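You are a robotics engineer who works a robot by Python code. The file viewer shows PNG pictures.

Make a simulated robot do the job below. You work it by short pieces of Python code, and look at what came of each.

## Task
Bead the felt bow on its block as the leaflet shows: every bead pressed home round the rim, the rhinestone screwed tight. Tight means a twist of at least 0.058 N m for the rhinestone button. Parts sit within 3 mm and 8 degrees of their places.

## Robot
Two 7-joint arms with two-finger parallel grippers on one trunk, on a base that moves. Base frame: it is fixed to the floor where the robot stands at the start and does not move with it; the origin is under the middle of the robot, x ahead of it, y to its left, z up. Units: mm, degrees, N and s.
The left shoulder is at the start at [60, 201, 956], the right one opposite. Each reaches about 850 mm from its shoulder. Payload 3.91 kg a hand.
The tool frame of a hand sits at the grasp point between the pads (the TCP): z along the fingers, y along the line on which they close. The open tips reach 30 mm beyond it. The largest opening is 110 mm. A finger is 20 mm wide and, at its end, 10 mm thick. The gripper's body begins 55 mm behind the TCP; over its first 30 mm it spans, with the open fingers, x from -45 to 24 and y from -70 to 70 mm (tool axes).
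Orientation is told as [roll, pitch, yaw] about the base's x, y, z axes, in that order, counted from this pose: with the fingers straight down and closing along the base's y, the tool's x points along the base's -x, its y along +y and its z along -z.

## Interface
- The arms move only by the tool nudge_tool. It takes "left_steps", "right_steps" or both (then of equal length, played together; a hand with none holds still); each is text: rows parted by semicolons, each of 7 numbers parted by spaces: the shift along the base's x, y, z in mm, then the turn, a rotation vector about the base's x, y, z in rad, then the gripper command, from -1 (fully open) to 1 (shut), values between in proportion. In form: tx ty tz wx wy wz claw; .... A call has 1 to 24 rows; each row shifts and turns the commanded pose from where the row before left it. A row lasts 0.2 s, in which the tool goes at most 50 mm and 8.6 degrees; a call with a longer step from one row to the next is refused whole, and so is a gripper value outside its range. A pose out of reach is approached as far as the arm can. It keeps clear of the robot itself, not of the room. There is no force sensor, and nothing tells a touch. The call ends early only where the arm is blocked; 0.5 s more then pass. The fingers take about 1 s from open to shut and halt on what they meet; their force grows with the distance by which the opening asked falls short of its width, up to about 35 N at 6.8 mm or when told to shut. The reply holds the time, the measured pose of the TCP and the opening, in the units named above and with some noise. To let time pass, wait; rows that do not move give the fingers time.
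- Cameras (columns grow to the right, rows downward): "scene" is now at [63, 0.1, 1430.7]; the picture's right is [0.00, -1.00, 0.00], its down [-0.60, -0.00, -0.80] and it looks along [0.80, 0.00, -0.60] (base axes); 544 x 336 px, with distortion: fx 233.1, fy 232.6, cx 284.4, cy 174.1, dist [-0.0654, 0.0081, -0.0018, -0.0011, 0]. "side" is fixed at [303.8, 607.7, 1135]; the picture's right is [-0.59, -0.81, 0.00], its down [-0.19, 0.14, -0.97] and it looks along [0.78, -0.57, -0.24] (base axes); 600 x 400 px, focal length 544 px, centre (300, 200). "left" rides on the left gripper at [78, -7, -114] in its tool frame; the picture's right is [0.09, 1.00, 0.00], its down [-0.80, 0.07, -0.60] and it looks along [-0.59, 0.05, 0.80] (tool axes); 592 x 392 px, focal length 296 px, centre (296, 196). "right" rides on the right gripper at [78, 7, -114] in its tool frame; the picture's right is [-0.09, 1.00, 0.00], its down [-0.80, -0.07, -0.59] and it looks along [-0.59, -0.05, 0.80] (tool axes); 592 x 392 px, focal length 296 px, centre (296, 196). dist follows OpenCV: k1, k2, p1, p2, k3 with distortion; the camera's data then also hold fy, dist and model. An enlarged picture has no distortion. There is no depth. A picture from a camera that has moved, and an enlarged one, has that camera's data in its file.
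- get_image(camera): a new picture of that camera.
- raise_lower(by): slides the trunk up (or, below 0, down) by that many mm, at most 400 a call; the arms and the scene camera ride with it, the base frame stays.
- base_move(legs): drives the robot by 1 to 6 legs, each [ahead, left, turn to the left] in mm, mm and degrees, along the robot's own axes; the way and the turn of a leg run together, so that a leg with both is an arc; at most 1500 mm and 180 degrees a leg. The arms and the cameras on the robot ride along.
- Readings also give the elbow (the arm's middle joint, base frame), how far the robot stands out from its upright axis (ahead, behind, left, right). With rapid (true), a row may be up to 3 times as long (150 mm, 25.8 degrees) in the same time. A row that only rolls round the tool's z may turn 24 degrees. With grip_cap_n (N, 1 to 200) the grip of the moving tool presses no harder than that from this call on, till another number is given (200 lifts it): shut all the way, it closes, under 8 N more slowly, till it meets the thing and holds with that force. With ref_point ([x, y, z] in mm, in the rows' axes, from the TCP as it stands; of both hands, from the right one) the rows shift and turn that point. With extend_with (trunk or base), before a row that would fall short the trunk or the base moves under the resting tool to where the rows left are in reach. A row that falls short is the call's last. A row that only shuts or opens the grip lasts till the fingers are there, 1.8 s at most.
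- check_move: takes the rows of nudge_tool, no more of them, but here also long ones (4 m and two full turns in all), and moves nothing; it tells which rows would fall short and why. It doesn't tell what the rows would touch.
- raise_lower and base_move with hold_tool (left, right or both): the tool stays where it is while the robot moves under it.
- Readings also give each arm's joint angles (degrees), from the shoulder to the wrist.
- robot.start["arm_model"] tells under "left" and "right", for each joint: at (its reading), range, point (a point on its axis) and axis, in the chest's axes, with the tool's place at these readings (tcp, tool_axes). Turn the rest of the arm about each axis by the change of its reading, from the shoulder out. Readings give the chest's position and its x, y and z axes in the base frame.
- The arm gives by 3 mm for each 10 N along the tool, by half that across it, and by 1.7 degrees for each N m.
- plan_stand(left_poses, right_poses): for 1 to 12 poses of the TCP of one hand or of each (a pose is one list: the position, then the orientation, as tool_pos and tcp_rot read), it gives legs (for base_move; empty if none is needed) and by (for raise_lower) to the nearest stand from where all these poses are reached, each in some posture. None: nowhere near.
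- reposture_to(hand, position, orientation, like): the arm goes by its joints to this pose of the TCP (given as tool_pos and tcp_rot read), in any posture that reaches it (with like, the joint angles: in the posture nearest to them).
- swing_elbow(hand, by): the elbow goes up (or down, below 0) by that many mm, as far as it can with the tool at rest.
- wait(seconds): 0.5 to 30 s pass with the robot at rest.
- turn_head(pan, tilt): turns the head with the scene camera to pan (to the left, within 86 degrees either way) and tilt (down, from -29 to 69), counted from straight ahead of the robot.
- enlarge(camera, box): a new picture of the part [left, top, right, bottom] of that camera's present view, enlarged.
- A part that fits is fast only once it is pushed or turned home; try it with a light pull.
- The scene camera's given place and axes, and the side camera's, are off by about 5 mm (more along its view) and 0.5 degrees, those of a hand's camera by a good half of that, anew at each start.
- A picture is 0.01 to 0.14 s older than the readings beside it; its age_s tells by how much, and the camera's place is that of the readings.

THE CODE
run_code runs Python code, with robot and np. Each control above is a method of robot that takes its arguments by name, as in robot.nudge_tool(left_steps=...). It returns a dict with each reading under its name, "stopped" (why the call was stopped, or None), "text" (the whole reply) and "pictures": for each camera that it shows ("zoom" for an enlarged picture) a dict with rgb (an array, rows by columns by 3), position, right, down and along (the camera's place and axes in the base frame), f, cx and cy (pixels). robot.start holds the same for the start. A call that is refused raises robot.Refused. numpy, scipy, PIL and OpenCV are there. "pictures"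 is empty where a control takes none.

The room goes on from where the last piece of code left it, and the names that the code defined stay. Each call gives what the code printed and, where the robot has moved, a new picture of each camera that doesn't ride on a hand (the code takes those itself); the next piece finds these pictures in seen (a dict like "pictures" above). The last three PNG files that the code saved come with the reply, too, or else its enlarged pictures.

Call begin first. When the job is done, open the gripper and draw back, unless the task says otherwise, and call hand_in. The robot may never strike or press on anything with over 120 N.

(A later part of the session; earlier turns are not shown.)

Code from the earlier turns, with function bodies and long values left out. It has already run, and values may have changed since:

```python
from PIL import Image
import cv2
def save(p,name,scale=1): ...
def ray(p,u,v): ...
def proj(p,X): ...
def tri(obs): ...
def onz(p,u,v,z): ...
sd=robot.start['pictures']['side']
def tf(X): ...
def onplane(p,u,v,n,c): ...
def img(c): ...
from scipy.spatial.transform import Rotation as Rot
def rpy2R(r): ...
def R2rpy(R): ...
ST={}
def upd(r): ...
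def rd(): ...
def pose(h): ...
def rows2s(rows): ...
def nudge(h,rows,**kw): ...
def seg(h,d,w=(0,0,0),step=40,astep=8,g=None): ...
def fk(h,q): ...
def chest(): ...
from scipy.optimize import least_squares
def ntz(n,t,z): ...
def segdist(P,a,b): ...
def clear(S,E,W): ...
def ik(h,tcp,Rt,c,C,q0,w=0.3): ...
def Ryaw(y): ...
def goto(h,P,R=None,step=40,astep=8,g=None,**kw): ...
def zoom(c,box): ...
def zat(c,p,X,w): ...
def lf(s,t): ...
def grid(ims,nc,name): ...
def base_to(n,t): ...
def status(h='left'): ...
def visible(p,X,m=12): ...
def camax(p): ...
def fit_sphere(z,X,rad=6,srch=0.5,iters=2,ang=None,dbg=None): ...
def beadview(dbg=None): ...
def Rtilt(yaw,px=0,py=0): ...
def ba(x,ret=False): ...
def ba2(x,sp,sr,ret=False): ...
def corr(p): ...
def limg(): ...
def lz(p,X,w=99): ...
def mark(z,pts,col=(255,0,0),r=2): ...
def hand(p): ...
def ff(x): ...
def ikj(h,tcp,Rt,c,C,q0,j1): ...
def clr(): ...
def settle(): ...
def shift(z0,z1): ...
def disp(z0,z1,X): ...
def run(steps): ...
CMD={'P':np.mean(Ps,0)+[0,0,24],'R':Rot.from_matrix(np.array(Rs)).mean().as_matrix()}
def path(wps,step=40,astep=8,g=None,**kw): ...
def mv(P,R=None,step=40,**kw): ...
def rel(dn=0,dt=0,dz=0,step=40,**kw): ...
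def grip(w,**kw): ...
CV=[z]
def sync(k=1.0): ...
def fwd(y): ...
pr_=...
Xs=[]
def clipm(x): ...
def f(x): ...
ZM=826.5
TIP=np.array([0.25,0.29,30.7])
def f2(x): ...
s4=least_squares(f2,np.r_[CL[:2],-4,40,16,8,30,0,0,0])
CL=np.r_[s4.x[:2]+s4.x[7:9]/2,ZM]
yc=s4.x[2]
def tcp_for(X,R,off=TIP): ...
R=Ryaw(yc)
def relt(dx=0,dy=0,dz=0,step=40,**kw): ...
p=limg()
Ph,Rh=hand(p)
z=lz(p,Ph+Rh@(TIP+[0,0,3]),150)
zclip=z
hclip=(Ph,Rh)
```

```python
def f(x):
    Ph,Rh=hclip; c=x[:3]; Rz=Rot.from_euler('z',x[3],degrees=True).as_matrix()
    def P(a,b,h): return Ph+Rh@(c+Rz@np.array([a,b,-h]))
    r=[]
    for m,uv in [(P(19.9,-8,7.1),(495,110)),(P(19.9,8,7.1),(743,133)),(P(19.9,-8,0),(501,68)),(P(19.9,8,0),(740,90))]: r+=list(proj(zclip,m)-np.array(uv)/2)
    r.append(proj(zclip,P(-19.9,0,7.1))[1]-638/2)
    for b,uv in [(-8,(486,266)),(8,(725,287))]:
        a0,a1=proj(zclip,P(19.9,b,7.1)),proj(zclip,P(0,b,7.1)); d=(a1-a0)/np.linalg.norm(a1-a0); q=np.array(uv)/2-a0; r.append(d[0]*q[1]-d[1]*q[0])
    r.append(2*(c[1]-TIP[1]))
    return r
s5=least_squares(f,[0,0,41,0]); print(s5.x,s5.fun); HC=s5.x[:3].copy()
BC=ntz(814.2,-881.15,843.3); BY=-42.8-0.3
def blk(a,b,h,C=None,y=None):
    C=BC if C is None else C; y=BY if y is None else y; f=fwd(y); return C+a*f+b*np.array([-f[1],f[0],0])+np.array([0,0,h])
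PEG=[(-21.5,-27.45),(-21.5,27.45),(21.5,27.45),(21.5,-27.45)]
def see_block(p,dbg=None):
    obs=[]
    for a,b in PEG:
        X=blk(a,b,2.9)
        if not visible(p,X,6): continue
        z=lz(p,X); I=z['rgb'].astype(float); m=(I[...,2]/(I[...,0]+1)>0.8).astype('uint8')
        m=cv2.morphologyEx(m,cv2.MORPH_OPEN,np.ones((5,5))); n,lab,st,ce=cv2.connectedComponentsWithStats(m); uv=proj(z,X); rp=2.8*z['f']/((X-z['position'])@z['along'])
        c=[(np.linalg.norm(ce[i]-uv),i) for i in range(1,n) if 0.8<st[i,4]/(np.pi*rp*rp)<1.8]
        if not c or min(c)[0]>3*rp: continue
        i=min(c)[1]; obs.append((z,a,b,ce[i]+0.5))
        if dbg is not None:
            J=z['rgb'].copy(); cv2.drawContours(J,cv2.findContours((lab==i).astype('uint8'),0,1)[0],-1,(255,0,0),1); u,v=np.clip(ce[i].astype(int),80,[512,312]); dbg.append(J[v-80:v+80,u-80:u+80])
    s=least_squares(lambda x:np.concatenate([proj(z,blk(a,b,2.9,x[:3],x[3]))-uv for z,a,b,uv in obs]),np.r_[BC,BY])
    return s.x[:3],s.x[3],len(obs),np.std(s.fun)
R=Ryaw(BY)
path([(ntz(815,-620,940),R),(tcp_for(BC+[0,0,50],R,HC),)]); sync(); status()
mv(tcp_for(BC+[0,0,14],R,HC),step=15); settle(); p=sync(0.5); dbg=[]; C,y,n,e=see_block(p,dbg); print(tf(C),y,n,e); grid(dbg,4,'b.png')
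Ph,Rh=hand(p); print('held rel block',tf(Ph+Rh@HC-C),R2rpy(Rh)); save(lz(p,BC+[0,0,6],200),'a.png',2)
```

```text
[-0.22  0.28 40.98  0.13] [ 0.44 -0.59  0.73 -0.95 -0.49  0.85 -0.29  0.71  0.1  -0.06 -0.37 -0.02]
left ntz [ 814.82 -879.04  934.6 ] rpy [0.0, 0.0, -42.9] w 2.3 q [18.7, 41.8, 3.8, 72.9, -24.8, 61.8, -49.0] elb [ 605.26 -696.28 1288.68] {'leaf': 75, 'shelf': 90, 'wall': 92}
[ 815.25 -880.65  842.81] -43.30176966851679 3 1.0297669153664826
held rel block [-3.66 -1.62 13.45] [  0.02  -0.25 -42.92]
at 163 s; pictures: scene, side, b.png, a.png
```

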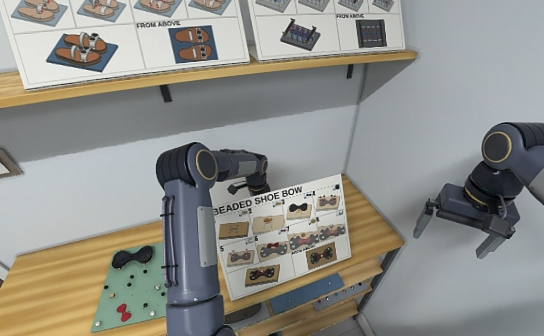

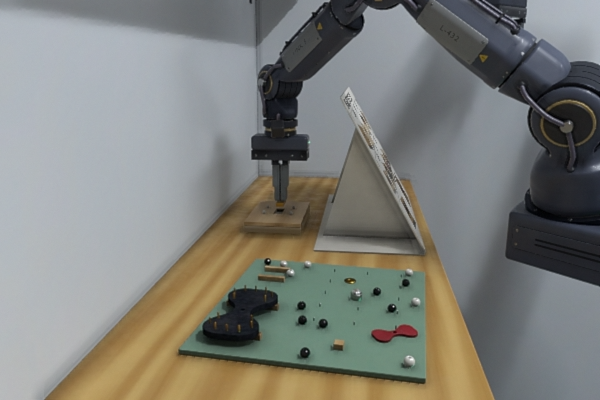

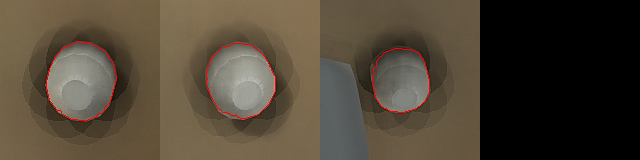

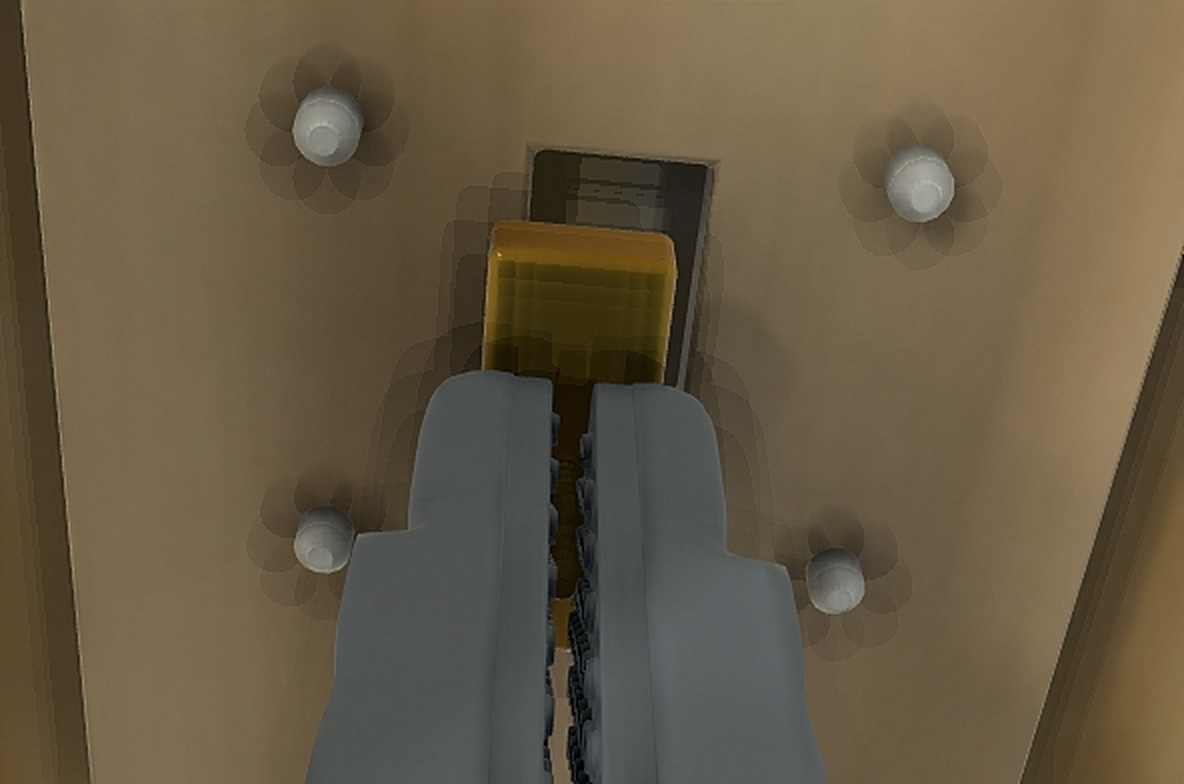

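```python
def servo(meas,goal,tol=0.5,tolz=0.9,n=8,verbose=True,hist=None):
    # meas() -> place of held point relative to target (base axes); brings it to goal
    hist=[] if hist is None else hist; goal=np.array(goal,float)
    for i in range(n):
        e=meas(); hist.append(e-CMD['P']); d=e-goal
        if verbose: print('  servo',tf(e))
        if np.linalg.norm(d[:2])<tol and abs(d[2])<tolz: return e,hist
        if i==n-1: break
        w=0.7**np.arange(len(hist))[::-1]; b=(np.array(hist)*w[:,None]).sum(0)/w.sum()
        tgt=goal-b
        if np.linalg.norm(tgt-CMD['P'])<0.5: tgt=tgt-0.4*d
        mv(tgt,step=8); settle()
    print('  servo not converged'); return e,hist
def m_clip():
    p=limg(); C,y,n,e=see_block(p); Ph,Rh=hand(p); return Ph+Rh@HC-C
mv(CMD['P'],Ryaw(-43.2))
e,h=servo(m_clip,[0,0,7],tol=0.8,tolz=1.5); e,h=servo(m_clip,[0,0,1.8],tol=0.4,hist=h)
p=limg(); save(lz(p,BC+[0,0,2]-8*fwd(BY),130),'a.png',2); save(zat('side',sd,BC,100),'b.png',1)
```

```text
servo [-3.62 -1.72 13.64]
  servo [0.05 1.09 6.96]
  servo [-0.43 -0.33  6.95]
  servo [-0.43 -0.34  6.94]
  servo [-0.41 -0.35  1.87]
  servo [ 0.52 -0.7   1.85]
  servo [ 0.63 -0.68  0.79]
  servo [-0.28 -0.27  1.79]
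at 170 s; pictures: scene, side, a.png, b.png
```

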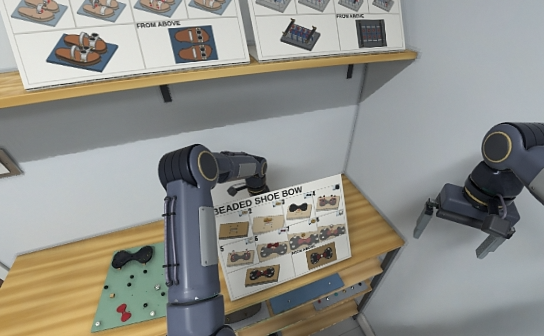

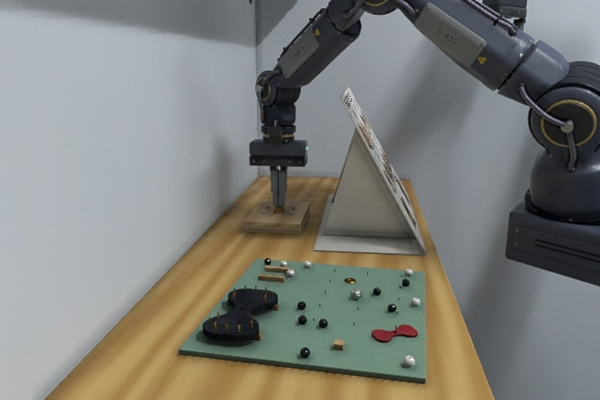

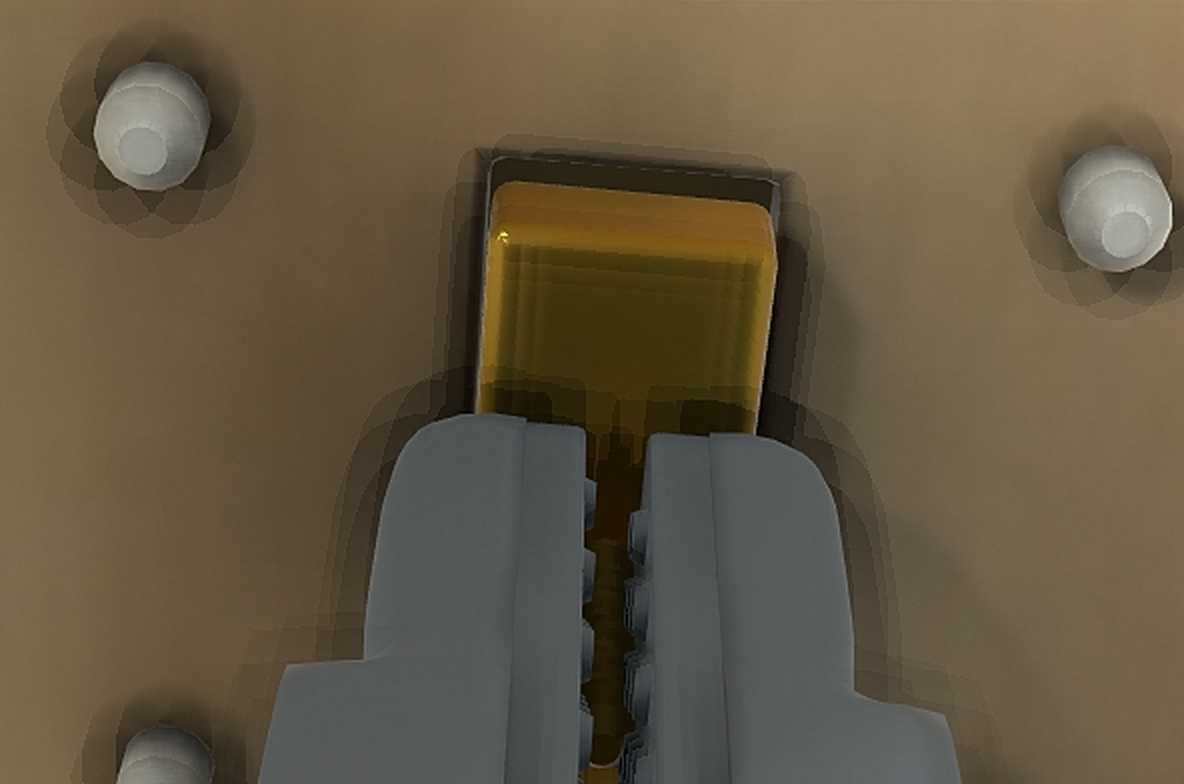

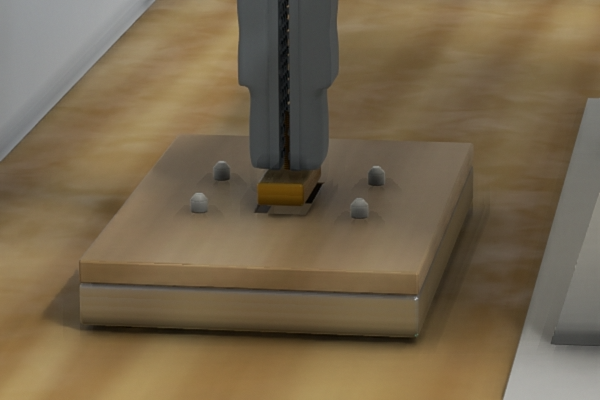

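```python
rel(0.15,0.2,-4,step=2); settle(); print(tf(m_clip()))
rel(0,0,-3,step=2); settle(); print(tf(m_clip()))
p=limg(); save(lz(p,BC-8*fwd(BY),130),'a.png',2); save(zat('side',sd,BC,100),'b.png',1)
```

```text
[ 0.07  0.03 -0.93]
[-0.54 -0.38 -5.19]
at 172 s; pictures: scene, side, a.png, b.png
```

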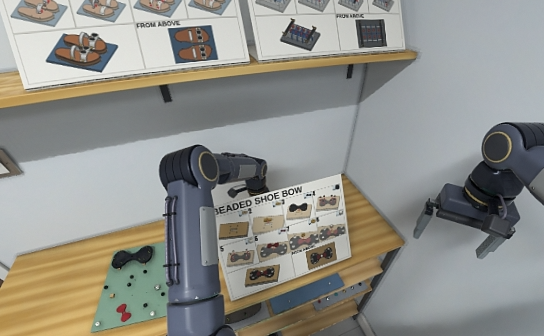

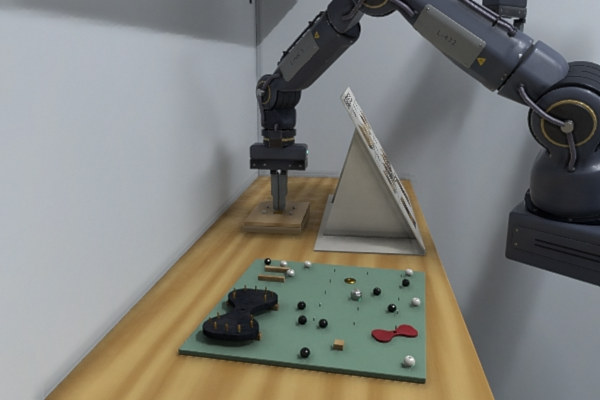

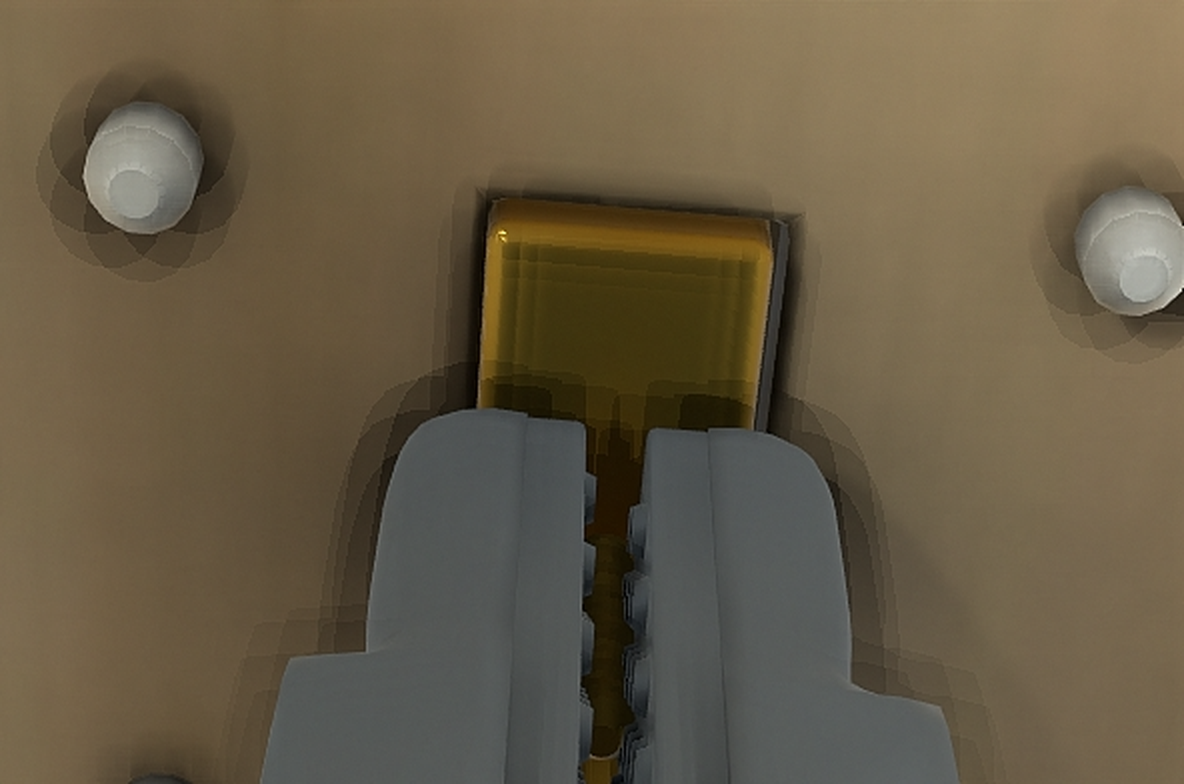

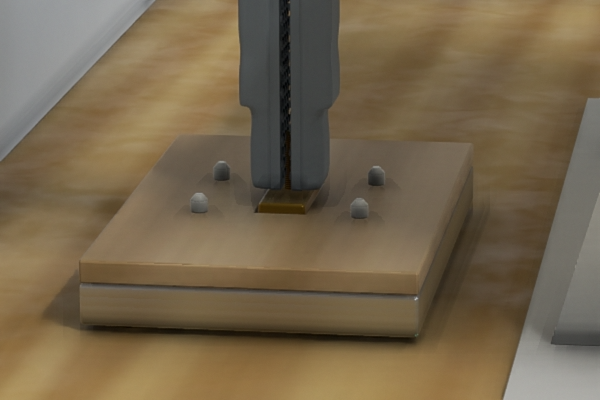

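```python
rel(0.3,0.2,-3,step=2); settle(); print(tf(m_clip()))
rel(0,0,-1.5,step=2); settle(); print(tf(m_clip()))
rel(0,0,1.5,step=2); grip(20); rel(dz=35,step=12); settle()
p=sync(0.5); C,y,n,e=see_block(p); print(tf(C),y,n,e); z=lz(p,BC+[0,0,5],130); save(z,'a.png',2); save(zat('side',sd,BC,100),'b.png',1)
```

```text
[-0.53 -0.37 -6.34]
[-0.53 -0.32 -8.21]
[ 815.66 -881.48  842.51] -43.31499498271359 2 4.3476855298588234e-13
at 177 s; pictures: scene, side, a.png, b.png
```

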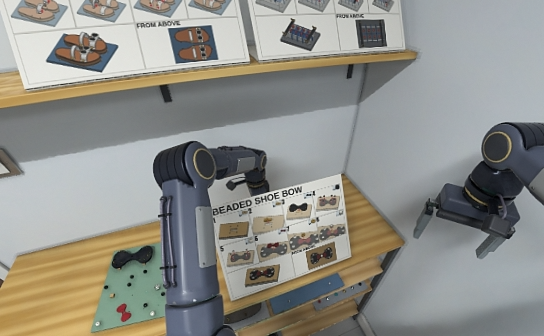

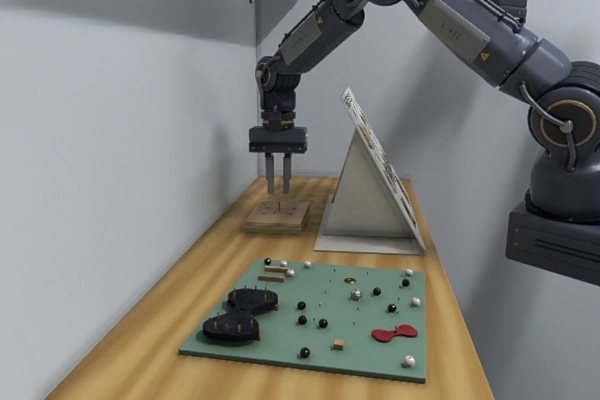

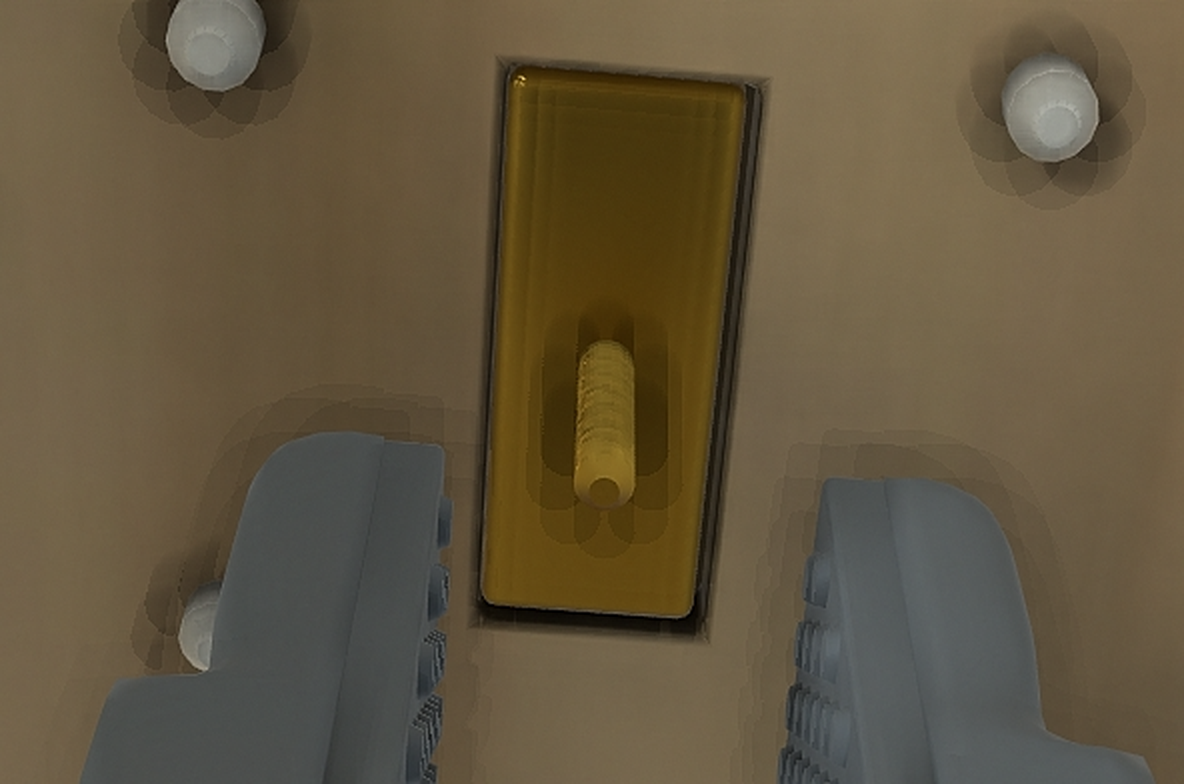

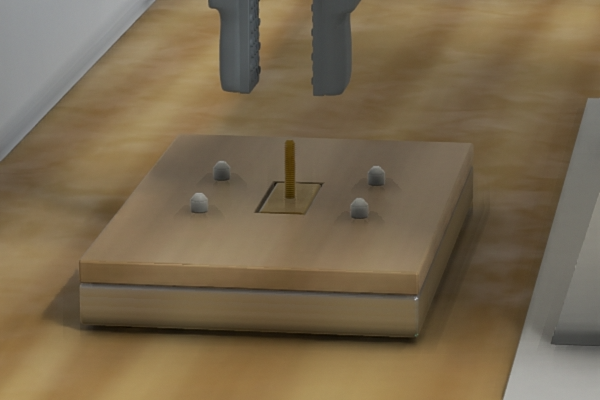

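```python
def rebase(z,C):
    q=dict(z); q['position']=np.array(z['position'])+(BC-C); return q
SV=[rebase(z,C)]
grip(60)
for dt,dz in ((-45,0),(95,-8)):
    rel(0,dt,dz); settle(); p=limg(); C,y,n,e=see_block(p); print(tf(C),y,n,e); SV.append(rebase(lz(p,BC+[0,0,10],130),C))
save(SV[1],'a.png',2); save(SV[2],'b.png',2)
path([(ntz(815,-800,945),),(ntz(800,-560,945),),(ntz(790,-425,945),Ryaw(-42.8))]); settle(); p=sync(); status(); save(p,'c.png',2); pbow=[p]
```

```text
[ 815.87 -881.51  841.85] -43.30062450316715 2 3.248501611989288e-12
[ 815.88 -881.05  842.94] -43.2574110239982 4 0.9081973989968309
left ntz [ 790.1  -426.55  942.  ] rpy [0.0, -0.1, -43.0] w 60.2 q [71.1, 24.9, 0.4, 79.3, -7.8, 56.9, -111.8] elb [ 544.38 -521.88 1317.74] {'leaf': 218, 'shelf': 101, 'wall': 117}
at 185 s; pictures: scene, side, a.png, b.png, c.png
```

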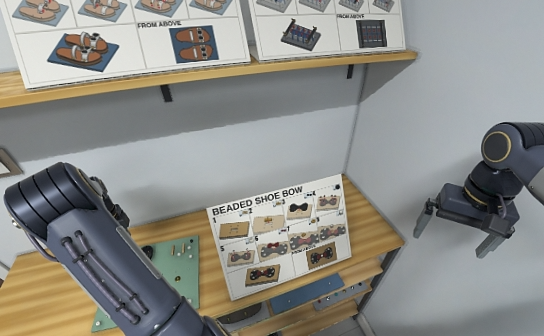

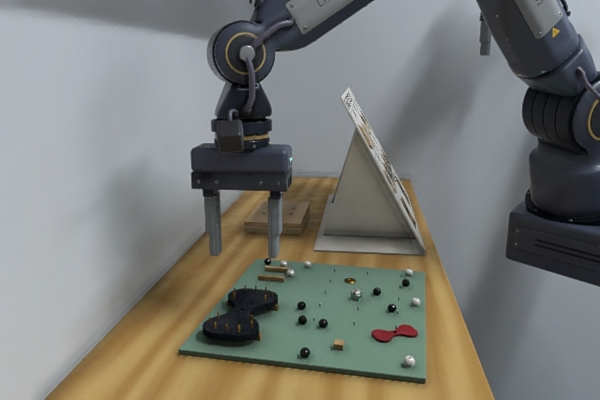

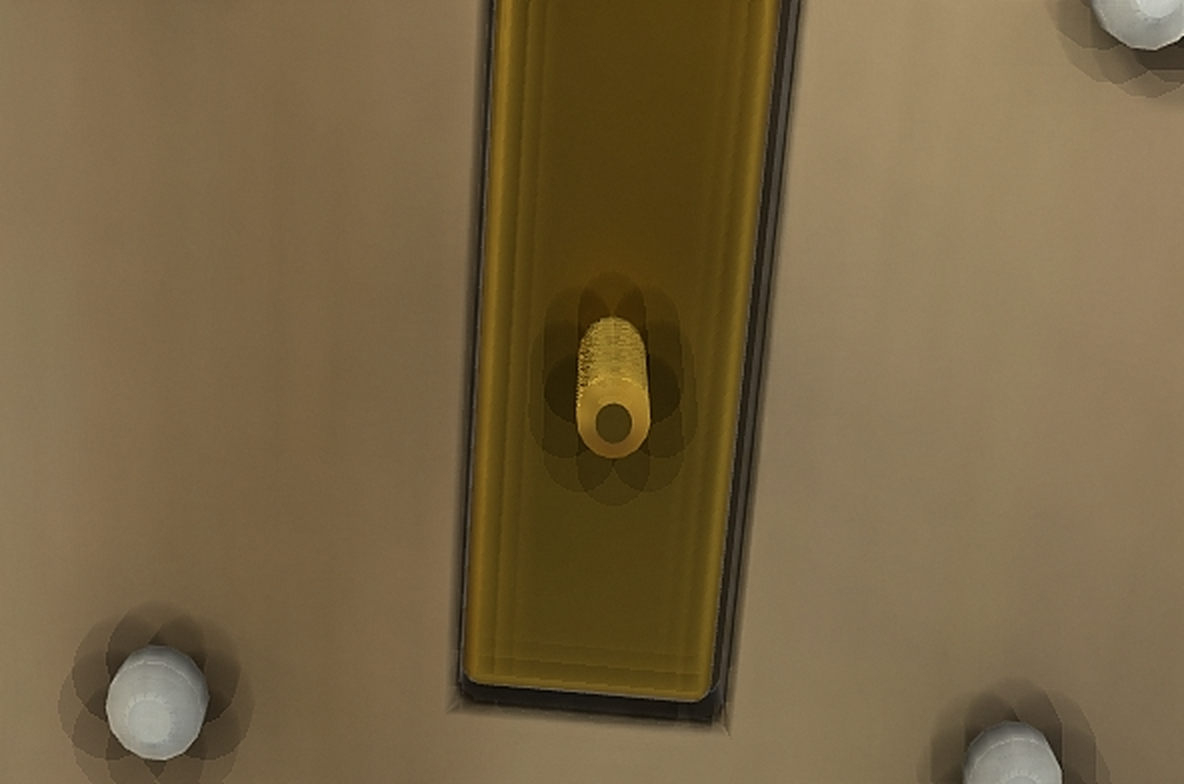

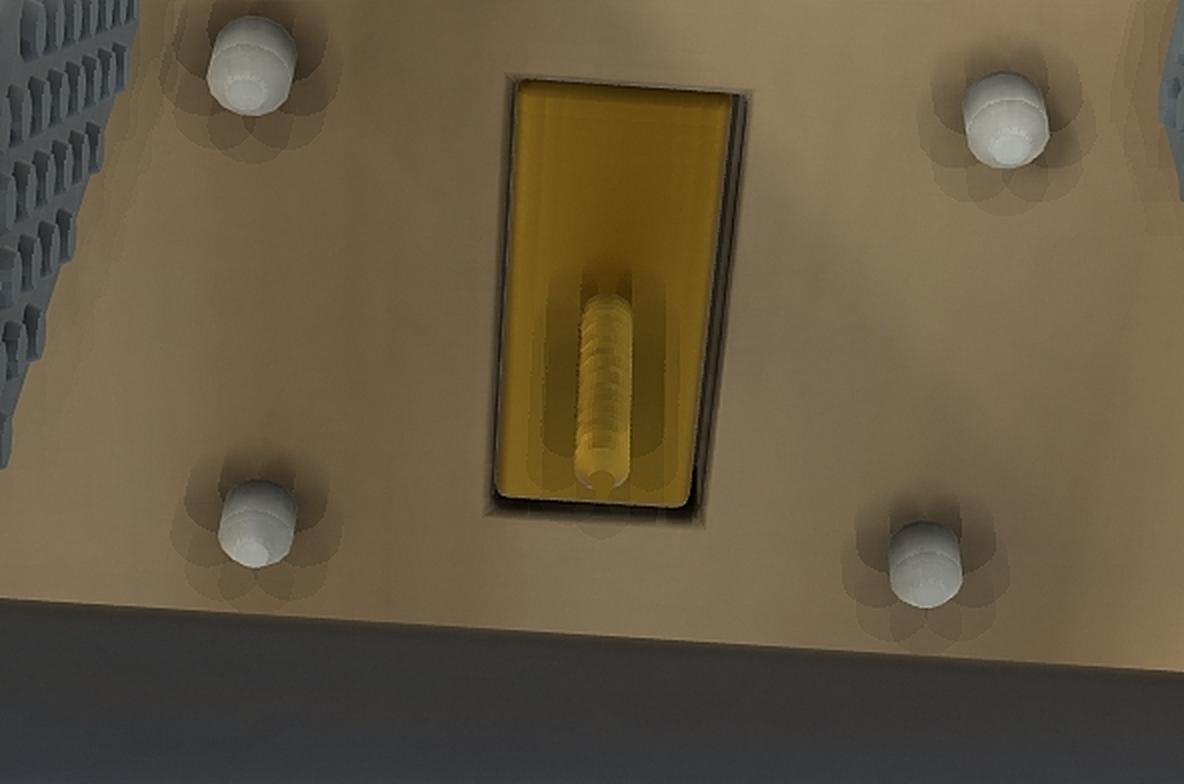

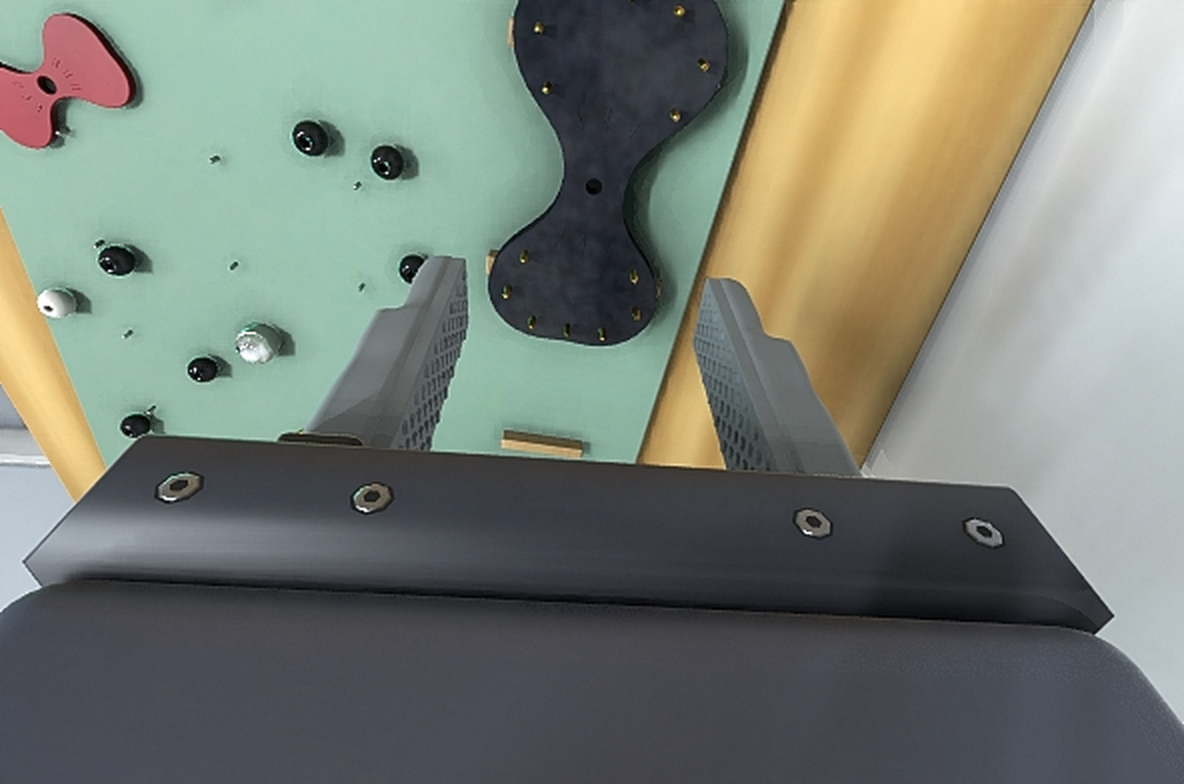

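```python
STUD,e=tri([(SV[0],302,245),(SV[1],306.5,211.5),(SV[2],301,240.5)]); print(tf(STUD-BC),e)
print('plate far edge',tf(tri([(SV[1],294,346.5),(SV[2],296,251.5)])[0]-BC))
def mosaic(p,box,nx,ny,cam='left'):
    # tiles of 6x zoom, warped into one picture
    l,t,r_,b=box; k=6.; W,H=int((r_-l)*k),int((b-t)*k); out=np.zeros((H,W,3),'uint8'); q=dict(p); q['f']=p['f']*k; q['cx']=(p['cx']-l)*k; q['cy']=(p['cy']-t)*k
    for u in np.arange(l,r_,96):
        for v in np.arange(t,b,63):
            u0=min(u-1,592-99); v0=min(v-1,392-65); u0=max(u0,0); v0=max(v0,0)
            z=zoom(cam,[u0,v0,u0+99,v0+65]); s=q['f']/z['f']
            M=np.array([[s,0,q['cx']-s*z['cx']+0.5*s-0.5],[0,s,q['cy']-s*z['cy']+0.5*s-0.5]])
            Wp=cv2.warpAffine(z['rgb'],M,(W,H),flags=cv2.INTER_LINEAR,borderMode=cv2.BORDER_REPLICATE)
            x0,y0=int((u-l)*k),int((v-t)*k); out[y0:y0+63*6,x0:x0+96*6]=Wp[y0:y0+63*6,x0:x0+96*6]
    q['rgb']=out; return q
def bright(I,g=0.6): return (255*(np.asarray(I)/255.)**g).astype('uint8')
mv(ntz(790,-415,945)); settle(); p=sync(0.5); MB=[mosaic(p,[220,0,390,189],2,3)]
grip(100); mv(ntz(765,-415,915),Ryaw(47.2)); settle(); p=sync(); status(); MB.append(mosaic(p,[160,90,420,216],3,2))
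Image.fromarray(bright(MB[0]['rgb'])).save('a.png'); Image.fromarray(bright(MB[1]['rgb'])).save('b.png')
```

```text
[-0.42  0.65 21.59] [0.12694230595358405, 0.07736820284627097, 0.0779550725149362]
plate far edge [ -0.48 -19.16   0.62]
left ntz [ 762.96 -412.7   916.7 ] rpy [-0.1, -0.1, 47.0] w 99.9 q [63.2, 25.5, -15.6, 84.4, 2.8, 51.3, -31.9] elb [ 555.17 -538.9  1317.16] {'leaf': 211, 'shelf': 112, 'wall': 142}
at 190 s; pictures: scene, side, a.png, b.png
```

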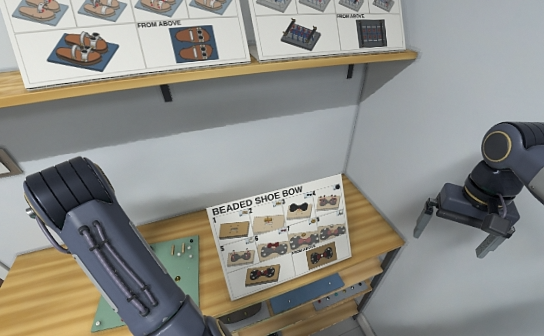

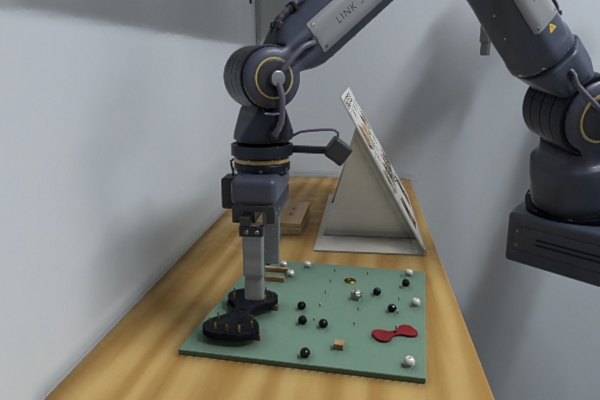

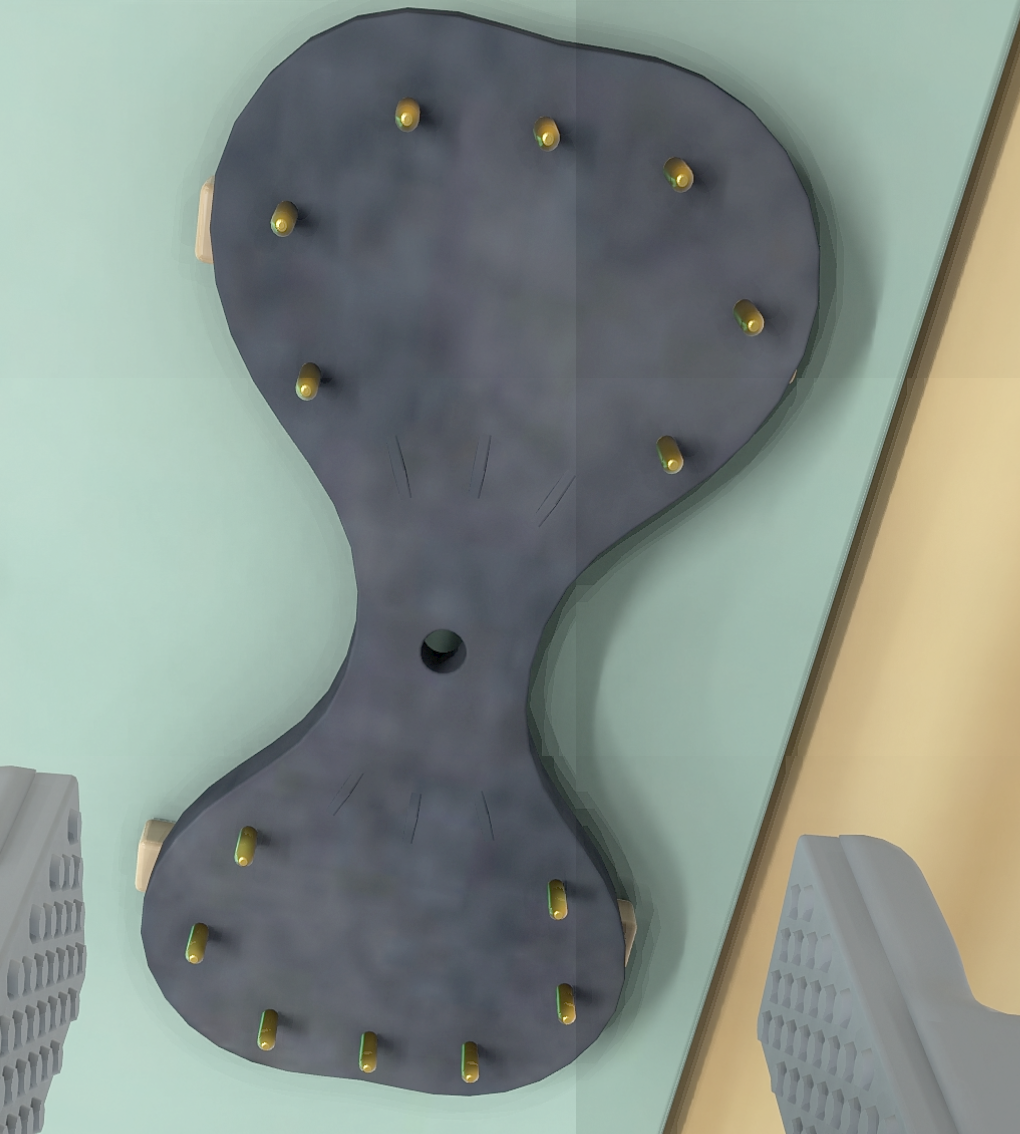

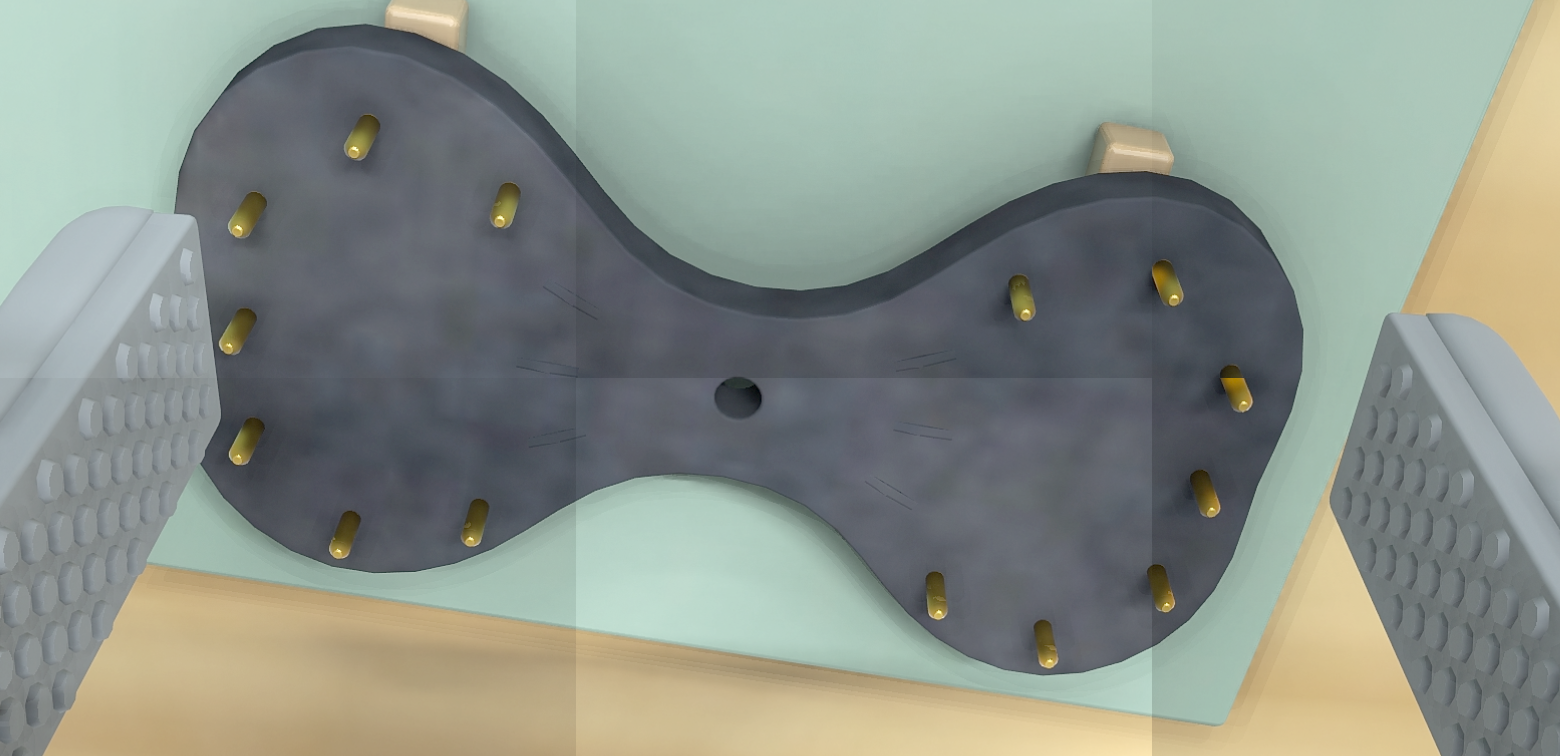

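```python
A_=[(309,388),(282,225),(407,120),(548,139),(682,180),(753,324),(673,465),(243,861),(194,958),(266,1045),(368,1068),(470,1078),(568,1019),(559,914),(443,651)]
B_=[(1025,312),(1174,299),(1244,403),(1213,511),(1167,606),(1049,663),(938,613),(500,221),(354,152),(238,230),(228,348),(239,458),(339,552),(471,540),(738,398)]
for a,b in zip(A_,B_):
    X,e=tri([(MB[0],*a),(MB[1],*b)]); print(tf(X),round(e[0],2))
def pinxy(g):
    w=[(g[0],-g[1]),(g[2],-g[3]),(g[4],-g[5]),(g[6],0),(g[4],g[5]),(g[2],g[3]),(g[0],g[1])]
    return np.array([(-a,b) for a,b in w]+w)
def f(x):
    C=x[:3]; y=x[3]; h=x[4]; pts=[blk(a,b,h,C,y) for a,b in pinxy(x[5:12])]+[C]
    return np.r_[np.concatenate([proj(MB[0],P)-np.array(a)-.5 for P,a in zip(pts,A_)]),np.concatenate([proj(MB[1],P+x[12:15])-np.array(b)-.5 for P,b in zip(pts,B_)]),x[12:15]*3]
s6=least_squares(f,np.r_[ntz(791,-418,842),-47,8,30,21,46,26,57,15,58,0,0,0]); print(tf(s6.x[:3]),s6.x[3:],np.std(s6.fun))
BW=s6.x[:3].copy(); yb=s6.x[3]; PH=s6.x[4]; PXY=pinxy(s6.x[5:12])
def inbow(X): d=X-BW; f=fwd(yb); return np.array([d@f,d@np.array([-f[1],f[0],0]),d[2]])
for uv in [(356,620),(529,690),(421,651),(466,651),(212,225),(820,260),(550,42),(370,1083),(142,925),(626,950)]: print(uv,inbow(onz(MB[0],*uv,BW[2])))
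for uv in [(780,319),(700,475),(714,398),(762,398)]: print(uv,inbow(onz(MB[1],*uv,BW[2])+0-s6.x[12:15]))
for zz in (-6,-7,-8,-9): print(zz,inbow(onz(MB[1],785,290,BW[2]+zz)-s6.x[12:15]))
```

```text
[ 774.63 -386.92  850.82] 1.14
[ 771.26 -371.32  851.75] 1.2
[ 783.23 -360.86  851.74] 1.31
[ 797.36 -361.24  852.26] 1.25
[ 811.29 -363.67  852.24] 1.16
[ 821.05 -376.34  852.24] 0.95
[ 814.96 -391.15  851.9 ] 1.05
[ 768.75 -443.65  851.3 ] 0.94
[ 762.61 -458.51  850.91] 0.87
[ 772.39 -471.3   850.77] 0.84
[ 786.44 -473.74  850.96] 0.8
[ 800.48 -473.93  851.25] 0.85
[ 812.7  -463.41  851.16] 0.86
[ 809.49 -447.66  851.35] 0.9
[ 791.85 -417.27  843.71] 0.92
[ 792.54 -418.25  843.62] [-48.59   7.92  28.39  20.39  43.65  25.08  55.27  14.14  56.33  -2.45  -0.01   0.66] 1.2327670772206756
(356, 620) [ -1.9  -11.19   0.  ]
(529, 690) [ 2.74 11.15  0.  ]
(421, 651) [ 0.39 -2.82  0.  ]
(466, 651) [-0.64  2.56  0.  ]
(212, 225) [-40.97 -32.82   0.  ]
(820, 260) [-49.91  31.72   0.  ]
(550, 42) [-63.77  -1.15   0.  ]
(370, 1083) [63.88  1.19  0.  ]
(142, 925) [ 44.42 -32.99   0.  ]
(626, 950) [36.02 31.88  0.  ]
(780, 319) [ -2.97 -10.58  -0.66]
(700, 475) [ 2.82 11.64 -0.66]
(714, 398) [ 2.81  0.9  -0.66]
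(762, 398) [-2.72 -0.15 -0.66]
-6 [ -3.34 -11.38  -6.66]
-7 [ -3.42 -10.91  -7.66]
-8 [ -3.5  -10.44  -8.66]
-9 [-3.58 -9.96 -9.66]
at 190 s; pictures: none, as the robot has not moved
```

```python
def circ(X,r,n=24):
    a=np.linspace(0,2*np.pi,n,endpoint=False); return X+r*np.c_[np.cos(a),np.sin(a),0*a]
PINP=[(0,1.35),(6.4,1.35),(7.92,0.62)]
def hull(z,X,prof):
    pts=np.vstack([circ(X+np.array([0,0,h]),r) for h,r in prof]); return cv2.convexHull(proj(z,pts).astype('float32'))[:,0]
def hcent(z,X,prof):
    m=cv2.moments(hull(z,X,prof)); return np.array([m['m10'],m['m01']])/m['m00'],m['m00']
def inhand_occl(p,X,m=3.0):
    # is the sight line to X blocked by a finger or the gripper's body
    Ph,Rh=hand(p); o=Rh.T@(p['position']-Ph); x=Rh.T@(X-Ph); w=ST['left_width']/2
    s=np.linspace(0,1,200)[:,None]; Q=o+(x-o)*s; ay=np.abs(Q[:,1]-TIP[1]); th=np.where(Q[:,2]>12,11.5,16)
    hit=(np.abs(Q[:,0])<10.5+m)&(ay>w-m)&(ay<w+th+m)&(Q[:,2]<31+m)&(Q[:,2]>-60)
    u,v=proj(p,X)
    return hit.any() or not(6<u<586 and 8<v<212+u*0.05-6)
def see_pins(p,C,y,use=range(14),dbg=None,gate=4.0,minn=3):
    obs=[]; zs=[]
    for k in use:
        X=blk(*PXY[k],0,C,y)
        if inhand_occl(p,X,2) or inhand_occl(p,X+[0,0,8],2): continue
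        z=None
        for zz in zs:
            u,v=proj(zz,X+[0,0,4])
            if 70<u<522 and 70<v<322: z=zz
        if z is None: z=lz(p,X+[0,0,4]); zs.append(z)
        I=cv2.GaussianBlur(z['rgb'],(0,0),0.8).astype(float); m=((I[...,1]-I[...,2]>2)&(I[...,1]>1.06*I[...,2])).astype('uint8')
        m=cv2.morphologyEx(m,cv2.MORPH_OPEN,np.ones((3,3))); m=cv2.morphologyEx(m,cv2.MORPH_CLOSE,np.ones((5,5)))
        n,lab,st,ce=cv2.connectedComponentsWithStats(m); uv,ar=hcent(z,X,PINP); pm=z['f']/((X-z['position'])@z['along'])
        c=[(np.linalg.norm(ce[i]-uv),i) for i in range(1,n) if 0.6<st[i,4]/ar<1.4]
        if not c or min(c)[0]>gate*pm: continue
        i=min(c)[1]; hl=cv2.convexHull(np.argwhere(lab==i)[:,::-1].astype('float32')+0.5); mo=cv2.moments(hl); cen=np.array([mo['m10'],mo['m01']])/mo['m00']
        if not 0.78<mo['m00']/ar<1.25: continue
        obs.append((z,k,cen,hl,mo['m00']/ar))
    if len(obs)<minn: return None
    def fres(x,offs): return np.concatenate([proj(z,blk(*PXY[k],3.8,x[:3],x[3]))+of-cen for (z,k,cen,_,_),of in zip(obs,offs)])
    x=np.r_[C,y]
    for it in range(2):
        offs=[hcent(z,blk(*PXY[k],0,x[:3],x[3]),PINP)[0]-proj(z,blk(*PXY[k],3.8,x[:3],x[3])) for z,k,_,_,_ in obs]
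        s=least_squares(fres,x,args=(offs,),loss='soft_l1',f_scale=1.0); x=s.x
    if dbg is not None:
        for z,k,cen,hl,ar in obs:
            J=bright(z['rgb']).copy(); cv2.polylines(J,[(hl-.5).round().astype('int32')],True,(255,0,0),1); cv2.polylines(J,[(hull(z,blk(*PXY[k],0,x[:3],x[3]),PINP)-.5).round().astype('int32')],True,(0,255,255),1)
            u,v=np.clip(cen.astype(int),50,[542,J.shape[0]-50]); J=cv2.resize(J[v-50:v+50,u-50:u+50],None,fx=2,fy=2); cv2.putText(J,'%d %.2f'%(k,ar),(2,14),0,0.5,(255,255,255)); dbg.append(J)
    return x[:3],x[3],[o[1] for o in obs],float(np.std(s.fun))
R=Ryaw(yb); mv(ntz(780,-418,930),R); grip(42); sync(0.7); mv(tcp_for(BW+[0,0,16],R),step=15); settle(); p=sync(0.5); status()
dbg=[]; o=see_pins(p,BW,yb,dbg=dbg); print(tf(o[0]),o[1:]); grid(dbg,5,'a.png'); save(p,'b.png',2)
```

```text
left ntz [ 792.79 -419.01  891.3 ] rpy [0.0, -0.4, -48.7] w 42.0 q [74.1, 31.0, 3.0, 78.7, -9.4, 51.8, -117.2] elb [ 564.32 -505.11 1289.79] {'leaf': 209, 'shelf': 121, 'wall': 113}
[ 791.03 -417.13  845.27] (np.float64(-48.62708406118558), [0, 1, 2, 3, 4, 5, 6, 7, 12, 13], 0.5016021150411645)
at 197 s; pictures: scene, side, a.png, b.png
```

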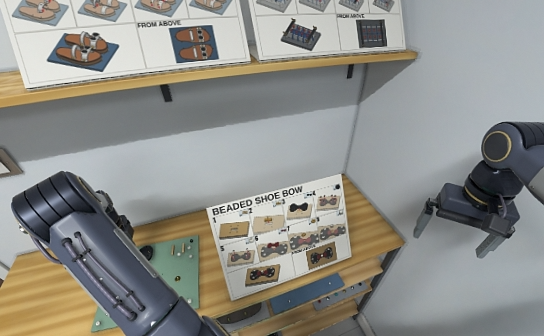

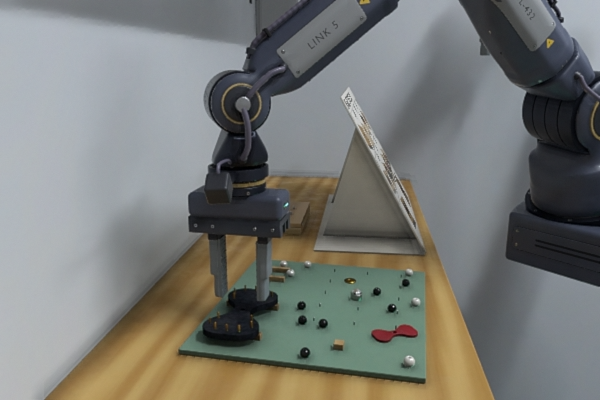

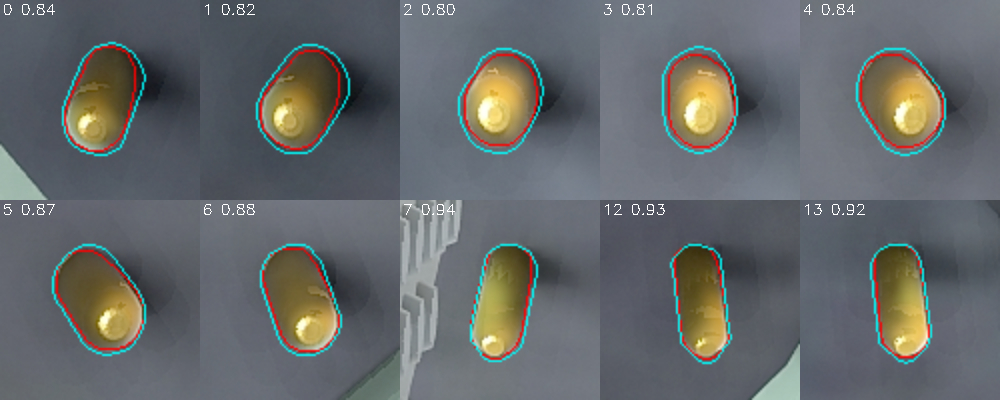

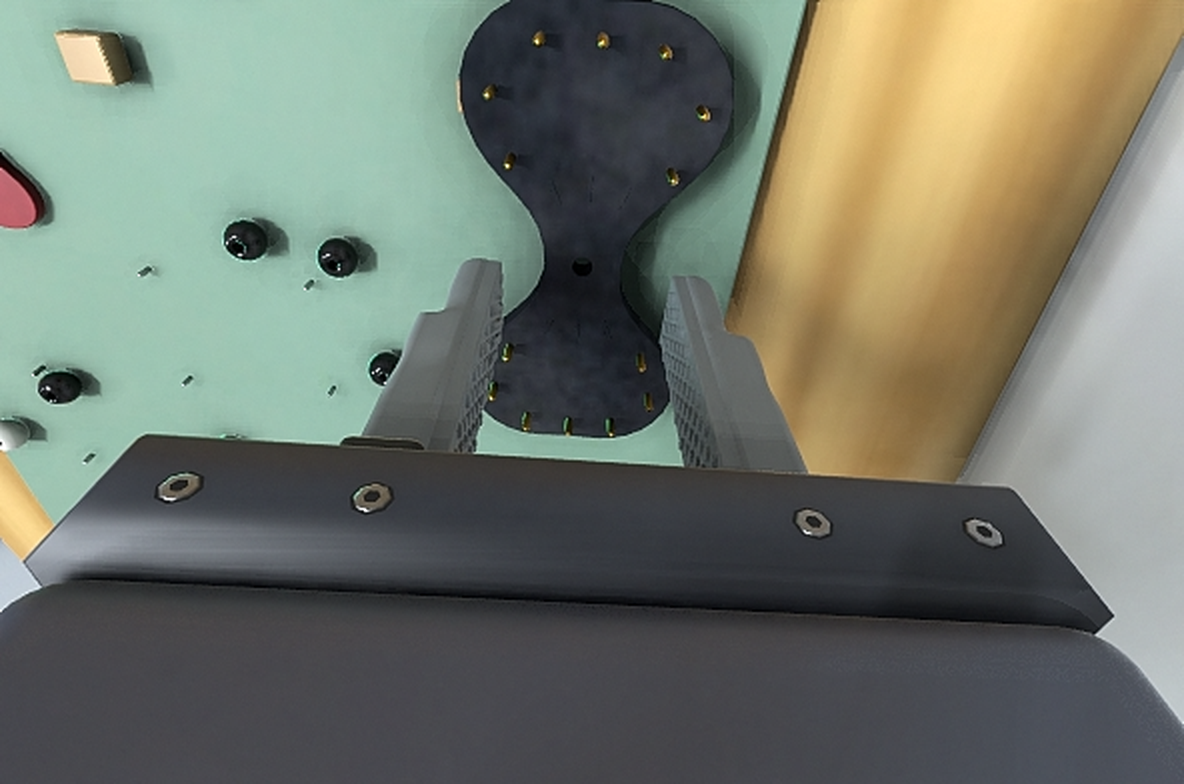

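```python
PINP=[(0,1.25),(6.4,1.25),(7.92,0.58)]
def m_bowpick():
    p=limg(); o=see_pins(p,BW,yb); Ph,Rh=hand(p); return Ph+Rh@TIP-o[0]
e,h=servo(m_bowpick,[0,0,4],tol=0.8,tolz=1.5); e,h=servo(m_bowpick,[0,0,-6.0],tol=0.6,tolz=0.7,hist=h)
p=limg(); save(lz(p,BW,200),'a.png',2); save(zat('side',sd,BW+[0,0,10],130),'b.png',2)
```

```text
servo [ 0.61 -2.73 14.81]
  servo [0.08 0.46 3.63]
  servo [0.08 0.46 3.66]
  servo [-0.19  1.18 -5.28]
  servo [-0.13  0.58 -5.58]
at 200 s; pictures: scene, side, a.png, b.png
```

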